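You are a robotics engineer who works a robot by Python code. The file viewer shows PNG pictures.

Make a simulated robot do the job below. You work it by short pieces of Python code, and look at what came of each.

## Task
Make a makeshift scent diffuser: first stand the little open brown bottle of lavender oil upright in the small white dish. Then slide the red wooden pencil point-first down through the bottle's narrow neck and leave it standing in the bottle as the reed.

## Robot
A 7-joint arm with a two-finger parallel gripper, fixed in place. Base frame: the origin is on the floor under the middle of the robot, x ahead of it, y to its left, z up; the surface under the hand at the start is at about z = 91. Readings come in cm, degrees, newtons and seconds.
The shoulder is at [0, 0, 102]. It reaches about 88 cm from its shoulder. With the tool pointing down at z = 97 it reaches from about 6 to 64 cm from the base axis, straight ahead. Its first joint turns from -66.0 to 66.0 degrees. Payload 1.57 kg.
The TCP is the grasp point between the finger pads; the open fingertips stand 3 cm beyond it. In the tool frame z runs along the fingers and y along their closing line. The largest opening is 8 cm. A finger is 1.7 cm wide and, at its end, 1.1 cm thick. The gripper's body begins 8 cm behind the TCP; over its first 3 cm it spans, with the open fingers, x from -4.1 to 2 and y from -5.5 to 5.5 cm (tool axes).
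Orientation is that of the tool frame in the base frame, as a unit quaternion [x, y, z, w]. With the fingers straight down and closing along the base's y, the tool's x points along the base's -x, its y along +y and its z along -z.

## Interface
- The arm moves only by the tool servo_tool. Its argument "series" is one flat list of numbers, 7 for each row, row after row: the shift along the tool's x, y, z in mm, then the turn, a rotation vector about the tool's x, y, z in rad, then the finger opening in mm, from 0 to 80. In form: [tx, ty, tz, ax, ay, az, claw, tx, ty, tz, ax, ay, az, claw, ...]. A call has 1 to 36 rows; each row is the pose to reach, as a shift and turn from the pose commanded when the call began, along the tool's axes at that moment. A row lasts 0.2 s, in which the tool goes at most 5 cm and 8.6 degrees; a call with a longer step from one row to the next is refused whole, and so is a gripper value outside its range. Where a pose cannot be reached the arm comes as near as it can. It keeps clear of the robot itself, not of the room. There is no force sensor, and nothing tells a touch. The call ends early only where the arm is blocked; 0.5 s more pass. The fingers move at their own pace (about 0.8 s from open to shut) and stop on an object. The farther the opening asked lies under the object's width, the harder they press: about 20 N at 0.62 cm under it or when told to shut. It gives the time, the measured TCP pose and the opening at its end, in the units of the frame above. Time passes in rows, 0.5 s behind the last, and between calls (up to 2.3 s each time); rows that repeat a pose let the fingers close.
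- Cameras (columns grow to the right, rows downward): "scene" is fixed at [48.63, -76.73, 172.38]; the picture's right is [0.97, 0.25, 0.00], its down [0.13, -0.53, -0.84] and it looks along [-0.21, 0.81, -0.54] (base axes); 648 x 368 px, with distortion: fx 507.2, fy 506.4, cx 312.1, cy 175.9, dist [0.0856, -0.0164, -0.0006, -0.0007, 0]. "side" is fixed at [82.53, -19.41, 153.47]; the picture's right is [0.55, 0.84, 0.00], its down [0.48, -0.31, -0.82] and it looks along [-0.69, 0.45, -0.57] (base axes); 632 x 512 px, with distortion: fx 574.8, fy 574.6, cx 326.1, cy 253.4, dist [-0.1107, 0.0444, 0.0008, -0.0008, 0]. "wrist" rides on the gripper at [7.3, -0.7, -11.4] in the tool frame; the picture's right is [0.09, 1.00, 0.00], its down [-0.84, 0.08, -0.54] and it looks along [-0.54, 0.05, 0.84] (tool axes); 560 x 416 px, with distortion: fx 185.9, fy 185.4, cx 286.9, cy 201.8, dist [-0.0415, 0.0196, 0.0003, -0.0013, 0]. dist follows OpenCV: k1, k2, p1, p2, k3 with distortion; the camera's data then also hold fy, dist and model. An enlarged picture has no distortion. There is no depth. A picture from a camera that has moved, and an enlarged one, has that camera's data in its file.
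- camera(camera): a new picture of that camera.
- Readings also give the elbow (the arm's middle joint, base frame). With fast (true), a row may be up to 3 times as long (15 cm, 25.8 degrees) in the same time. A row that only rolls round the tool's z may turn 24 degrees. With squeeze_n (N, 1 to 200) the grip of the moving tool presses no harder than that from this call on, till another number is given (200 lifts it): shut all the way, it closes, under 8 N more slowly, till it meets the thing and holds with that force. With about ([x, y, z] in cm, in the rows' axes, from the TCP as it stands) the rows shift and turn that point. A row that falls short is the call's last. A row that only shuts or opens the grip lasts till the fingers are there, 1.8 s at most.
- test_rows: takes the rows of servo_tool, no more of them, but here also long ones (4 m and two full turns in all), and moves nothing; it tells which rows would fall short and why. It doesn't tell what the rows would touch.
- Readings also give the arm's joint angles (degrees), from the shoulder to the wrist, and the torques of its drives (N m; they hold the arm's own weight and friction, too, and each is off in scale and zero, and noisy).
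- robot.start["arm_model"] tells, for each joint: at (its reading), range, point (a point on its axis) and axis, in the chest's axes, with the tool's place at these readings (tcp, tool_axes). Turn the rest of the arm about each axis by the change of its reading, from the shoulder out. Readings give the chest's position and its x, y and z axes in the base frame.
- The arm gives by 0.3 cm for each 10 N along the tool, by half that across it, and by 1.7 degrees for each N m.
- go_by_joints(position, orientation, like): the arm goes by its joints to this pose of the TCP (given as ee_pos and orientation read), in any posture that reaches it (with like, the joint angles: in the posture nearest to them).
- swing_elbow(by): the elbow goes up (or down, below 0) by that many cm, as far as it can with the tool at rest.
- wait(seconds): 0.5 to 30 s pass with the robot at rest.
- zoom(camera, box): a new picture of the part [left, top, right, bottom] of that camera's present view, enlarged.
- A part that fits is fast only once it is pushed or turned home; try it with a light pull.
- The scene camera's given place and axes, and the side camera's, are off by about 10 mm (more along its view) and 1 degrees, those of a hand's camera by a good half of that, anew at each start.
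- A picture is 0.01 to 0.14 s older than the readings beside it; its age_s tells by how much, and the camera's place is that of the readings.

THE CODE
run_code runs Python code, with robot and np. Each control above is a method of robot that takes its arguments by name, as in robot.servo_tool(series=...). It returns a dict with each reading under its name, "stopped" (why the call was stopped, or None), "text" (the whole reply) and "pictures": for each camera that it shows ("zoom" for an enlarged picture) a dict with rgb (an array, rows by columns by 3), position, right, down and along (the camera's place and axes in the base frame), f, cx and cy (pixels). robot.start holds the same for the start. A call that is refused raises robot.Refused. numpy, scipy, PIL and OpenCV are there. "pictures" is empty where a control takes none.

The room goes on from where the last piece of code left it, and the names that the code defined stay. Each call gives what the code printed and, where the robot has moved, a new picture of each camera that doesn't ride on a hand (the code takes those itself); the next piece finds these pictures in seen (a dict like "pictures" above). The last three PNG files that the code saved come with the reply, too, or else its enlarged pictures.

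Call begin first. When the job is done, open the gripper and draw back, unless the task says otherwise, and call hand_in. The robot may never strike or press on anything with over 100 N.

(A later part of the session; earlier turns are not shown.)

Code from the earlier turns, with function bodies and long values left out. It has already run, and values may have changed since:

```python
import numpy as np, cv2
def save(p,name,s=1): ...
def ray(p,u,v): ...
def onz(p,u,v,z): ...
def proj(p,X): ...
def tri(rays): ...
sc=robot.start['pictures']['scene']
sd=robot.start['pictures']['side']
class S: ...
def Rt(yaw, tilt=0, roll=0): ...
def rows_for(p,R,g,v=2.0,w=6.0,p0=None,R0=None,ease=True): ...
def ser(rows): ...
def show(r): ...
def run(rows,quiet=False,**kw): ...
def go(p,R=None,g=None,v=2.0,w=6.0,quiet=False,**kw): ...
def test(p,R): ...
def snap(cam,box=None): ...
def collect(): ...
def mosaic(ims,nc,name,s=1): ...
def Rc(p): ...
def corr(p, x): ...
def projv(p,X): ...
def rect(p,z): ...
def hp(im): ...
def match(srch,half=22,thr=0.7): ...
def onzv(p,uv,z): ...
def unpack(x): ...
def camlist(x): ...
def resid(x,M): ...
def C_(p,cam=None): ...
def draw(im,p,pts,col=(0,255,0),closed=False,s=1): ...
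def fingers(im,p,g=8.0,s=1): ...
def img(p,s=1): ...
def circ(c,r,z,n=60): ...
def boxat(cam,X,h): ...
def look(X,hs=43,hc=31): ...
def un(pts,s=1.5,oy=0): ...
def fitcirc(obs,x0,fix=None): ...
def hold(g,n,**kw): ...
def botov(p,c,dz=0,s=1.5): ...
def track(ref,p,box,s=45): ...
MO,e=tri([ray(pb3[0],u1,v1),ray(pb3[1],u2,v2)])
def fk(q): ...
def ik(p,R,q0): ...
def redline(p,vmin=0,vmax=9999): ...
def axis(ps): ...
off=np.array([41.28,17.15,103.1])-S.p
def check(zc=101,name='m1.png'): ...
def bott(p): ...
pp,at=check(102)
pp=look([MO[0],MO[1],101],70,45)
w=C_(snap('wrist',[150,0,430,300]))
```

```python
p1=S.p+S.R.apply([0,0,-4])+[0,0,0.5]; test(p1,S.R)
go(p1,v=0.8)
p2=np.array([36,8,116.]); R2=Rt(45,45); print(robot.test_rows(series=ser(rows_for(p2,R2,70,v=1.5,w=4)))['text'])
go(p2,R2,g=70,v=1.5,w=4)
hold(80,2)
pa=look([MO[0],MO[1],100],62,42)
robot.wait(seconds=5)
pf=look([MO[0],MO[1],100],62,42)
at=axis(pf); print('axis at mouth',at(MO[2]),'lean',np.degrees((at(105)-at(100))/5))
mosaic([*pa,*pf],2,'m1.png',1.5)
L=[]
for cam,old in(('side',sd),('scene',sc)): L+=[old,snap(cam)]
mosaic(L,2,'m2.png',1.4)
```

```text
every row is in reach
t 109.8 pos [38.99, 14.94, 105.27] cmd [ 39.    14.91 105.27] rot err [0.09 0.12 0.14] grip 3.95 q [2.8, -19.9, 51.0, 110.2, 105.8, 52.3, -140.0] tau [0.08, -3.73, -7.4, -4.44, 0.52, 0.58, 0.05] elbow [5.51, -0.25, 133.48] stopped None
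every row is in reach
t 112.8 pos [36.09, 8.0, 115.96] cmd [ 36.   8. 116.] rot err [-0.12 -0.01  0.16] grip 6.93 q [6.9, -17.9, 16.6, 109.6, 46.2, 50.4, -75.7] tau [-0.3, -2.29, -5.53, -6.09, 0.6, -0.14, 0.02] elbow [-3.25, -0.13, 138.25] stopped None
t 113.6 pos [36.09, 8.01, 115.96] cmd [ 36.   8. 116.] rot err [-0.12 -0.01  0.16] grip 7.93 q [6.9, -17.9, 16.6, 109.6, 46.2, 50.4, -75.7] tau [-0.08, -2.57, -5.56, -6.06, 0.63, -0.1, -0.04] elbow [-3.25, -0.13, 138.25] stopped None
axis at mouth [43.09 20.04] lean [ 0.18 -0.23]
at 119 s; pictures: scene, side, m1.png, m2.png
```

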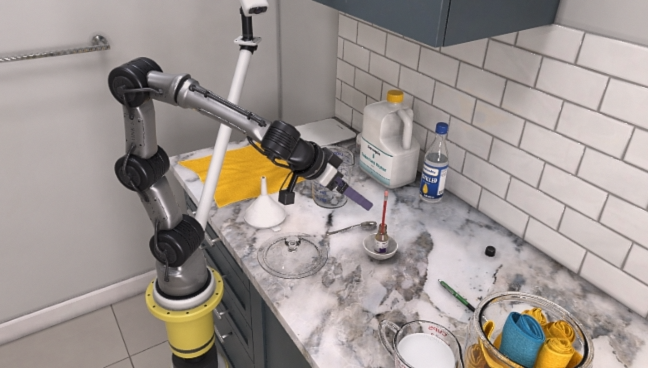

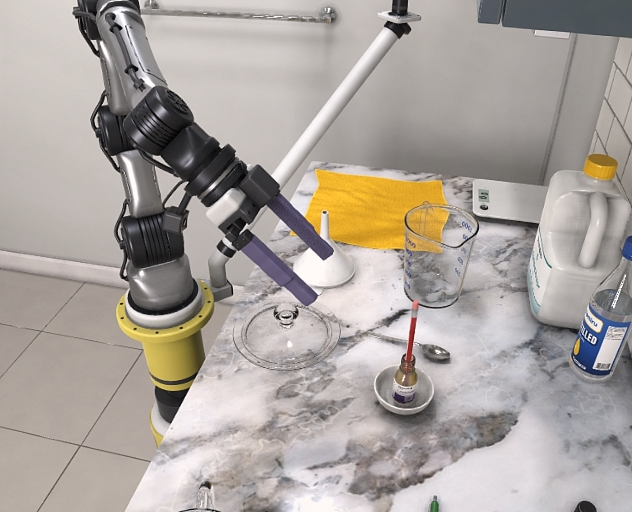

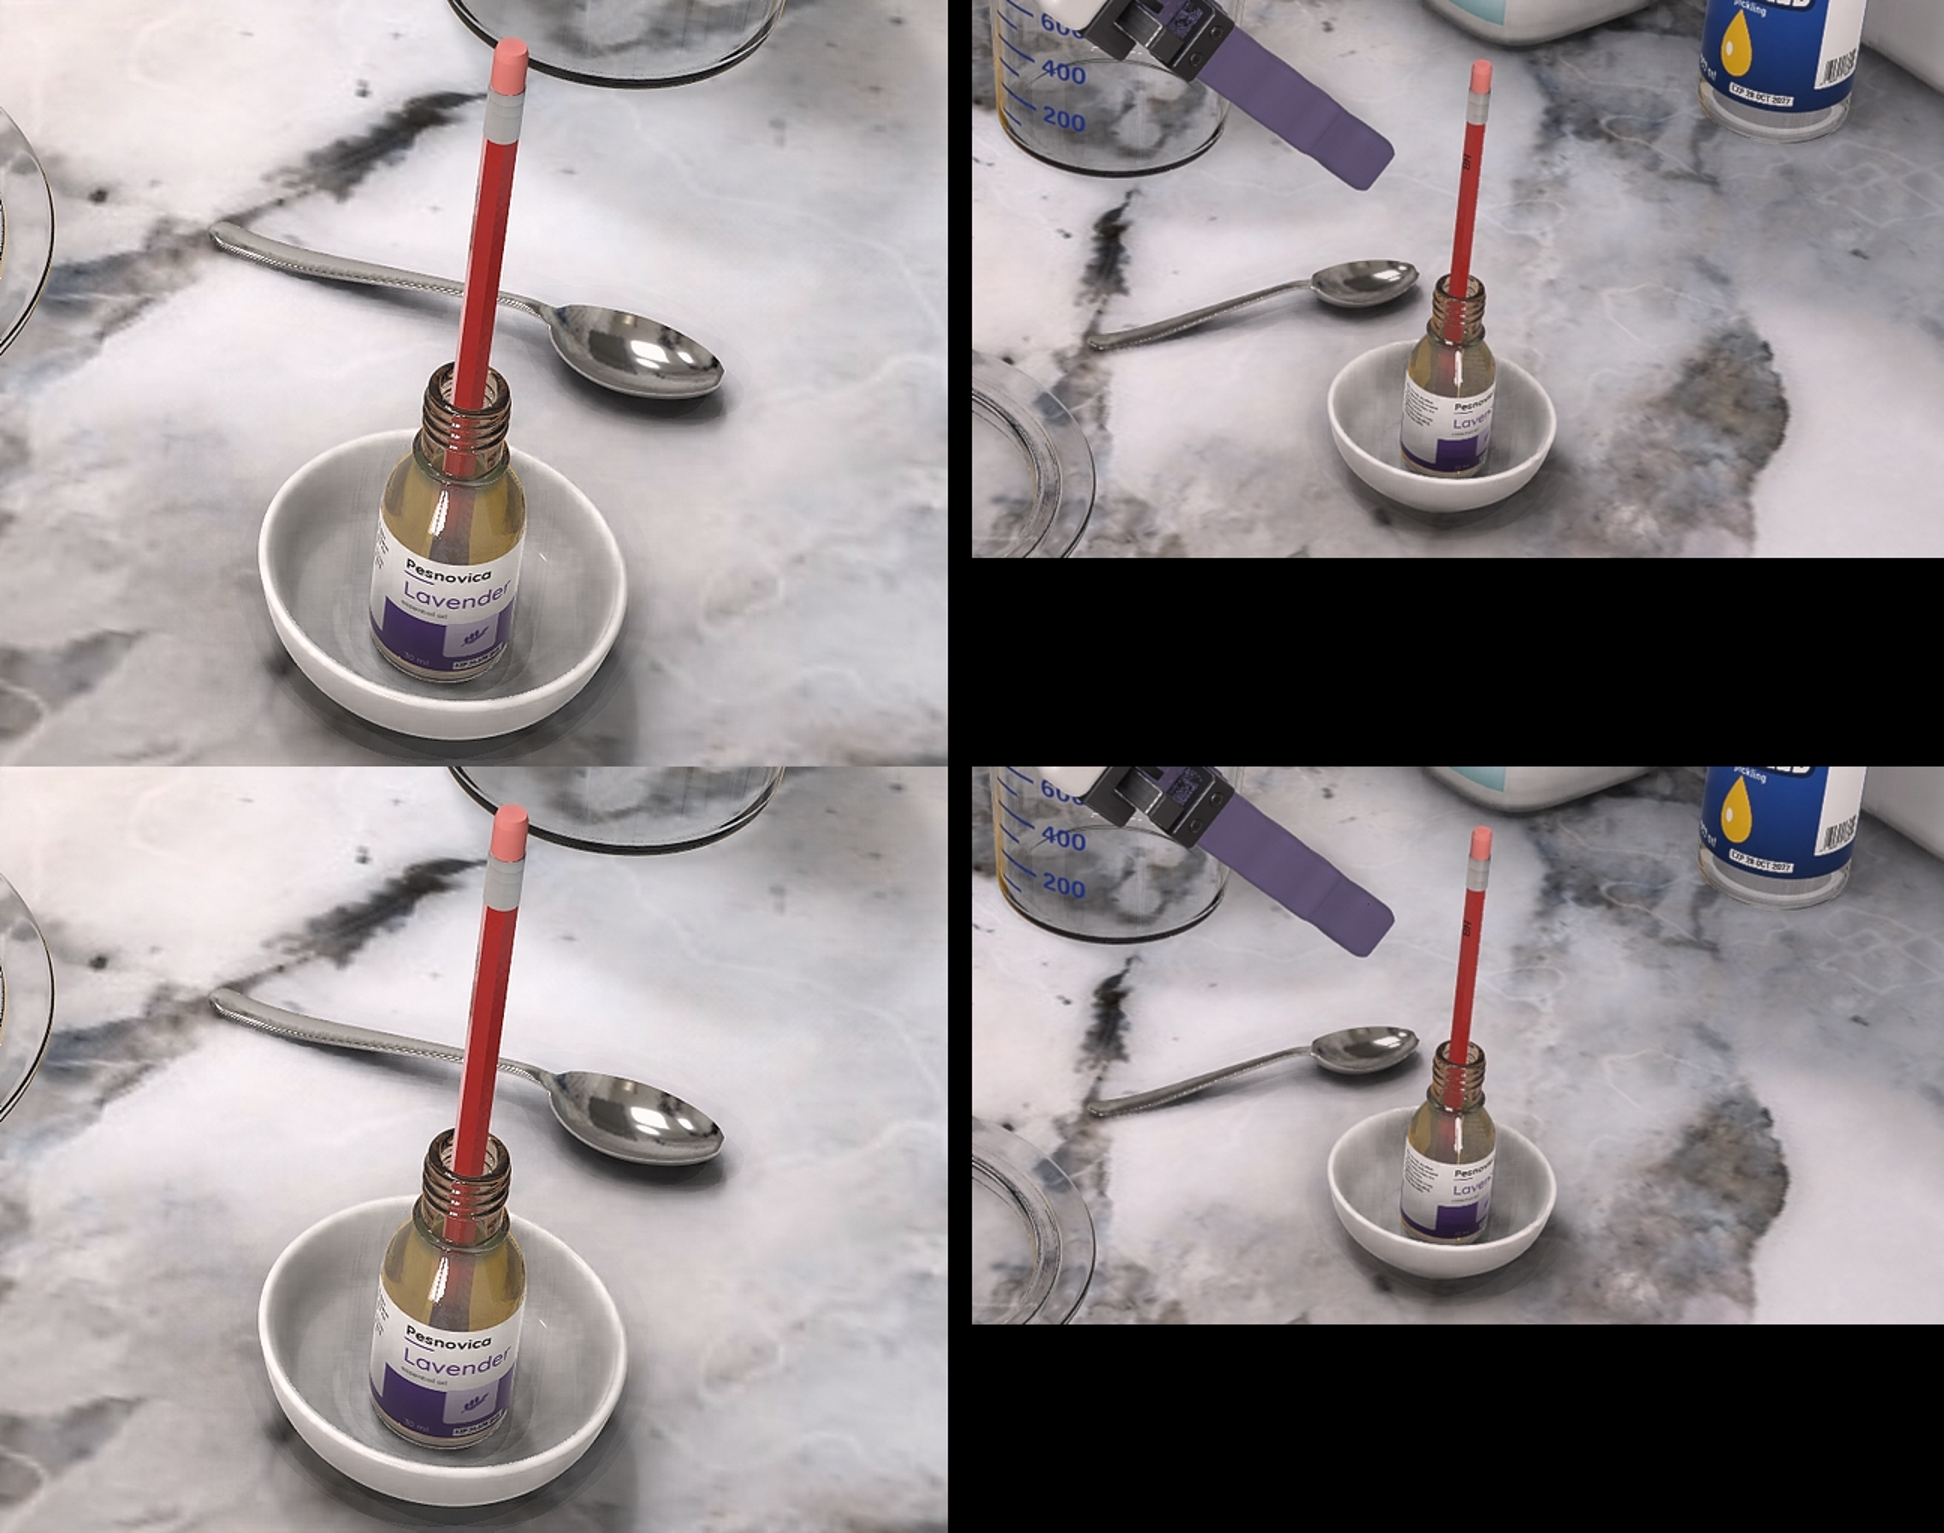

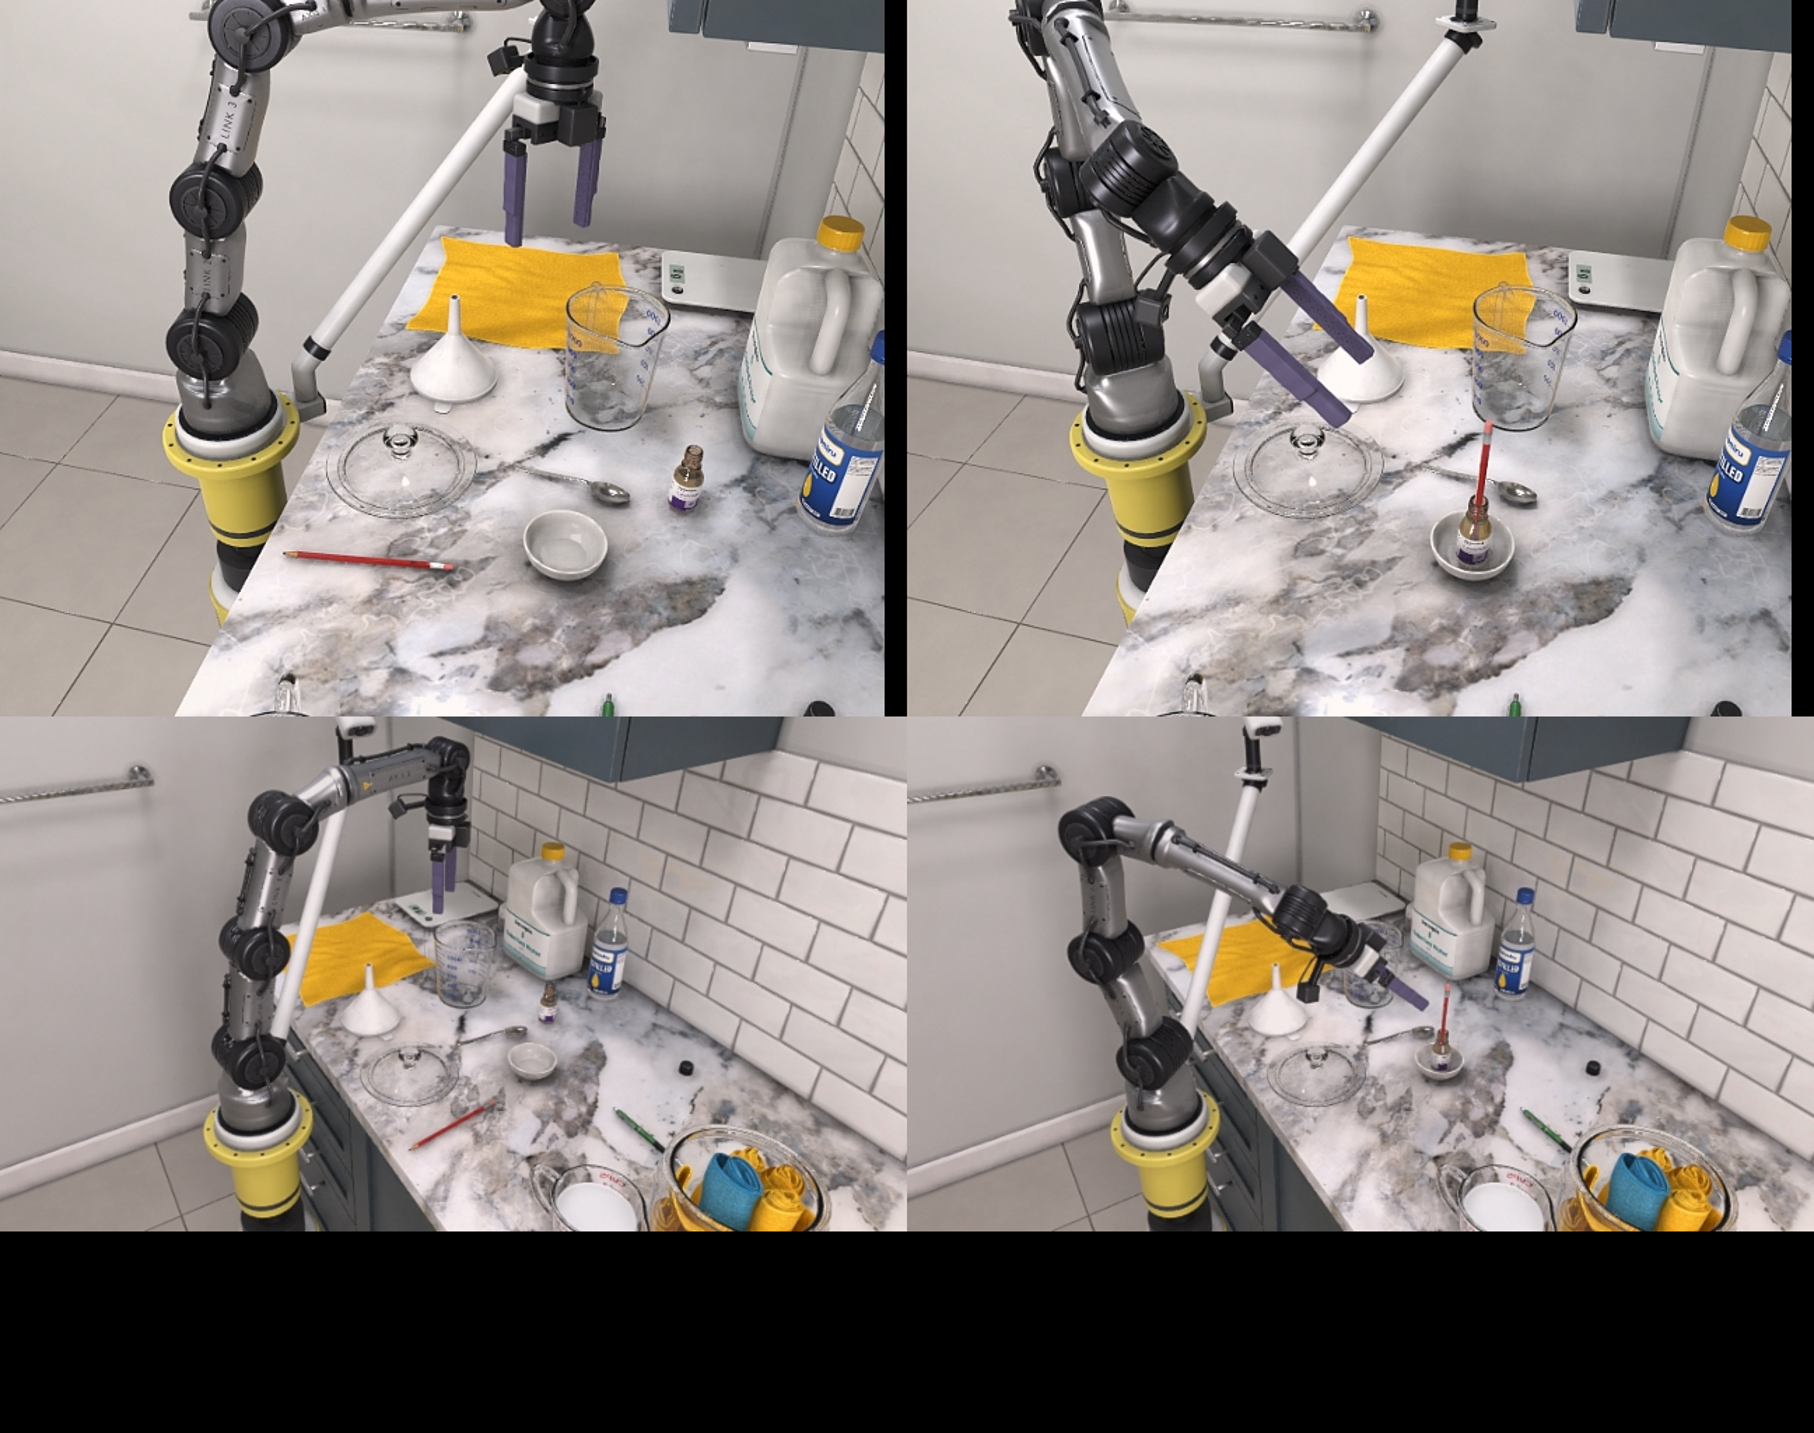

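Request:
hand_in()

```text
Handed in.
```

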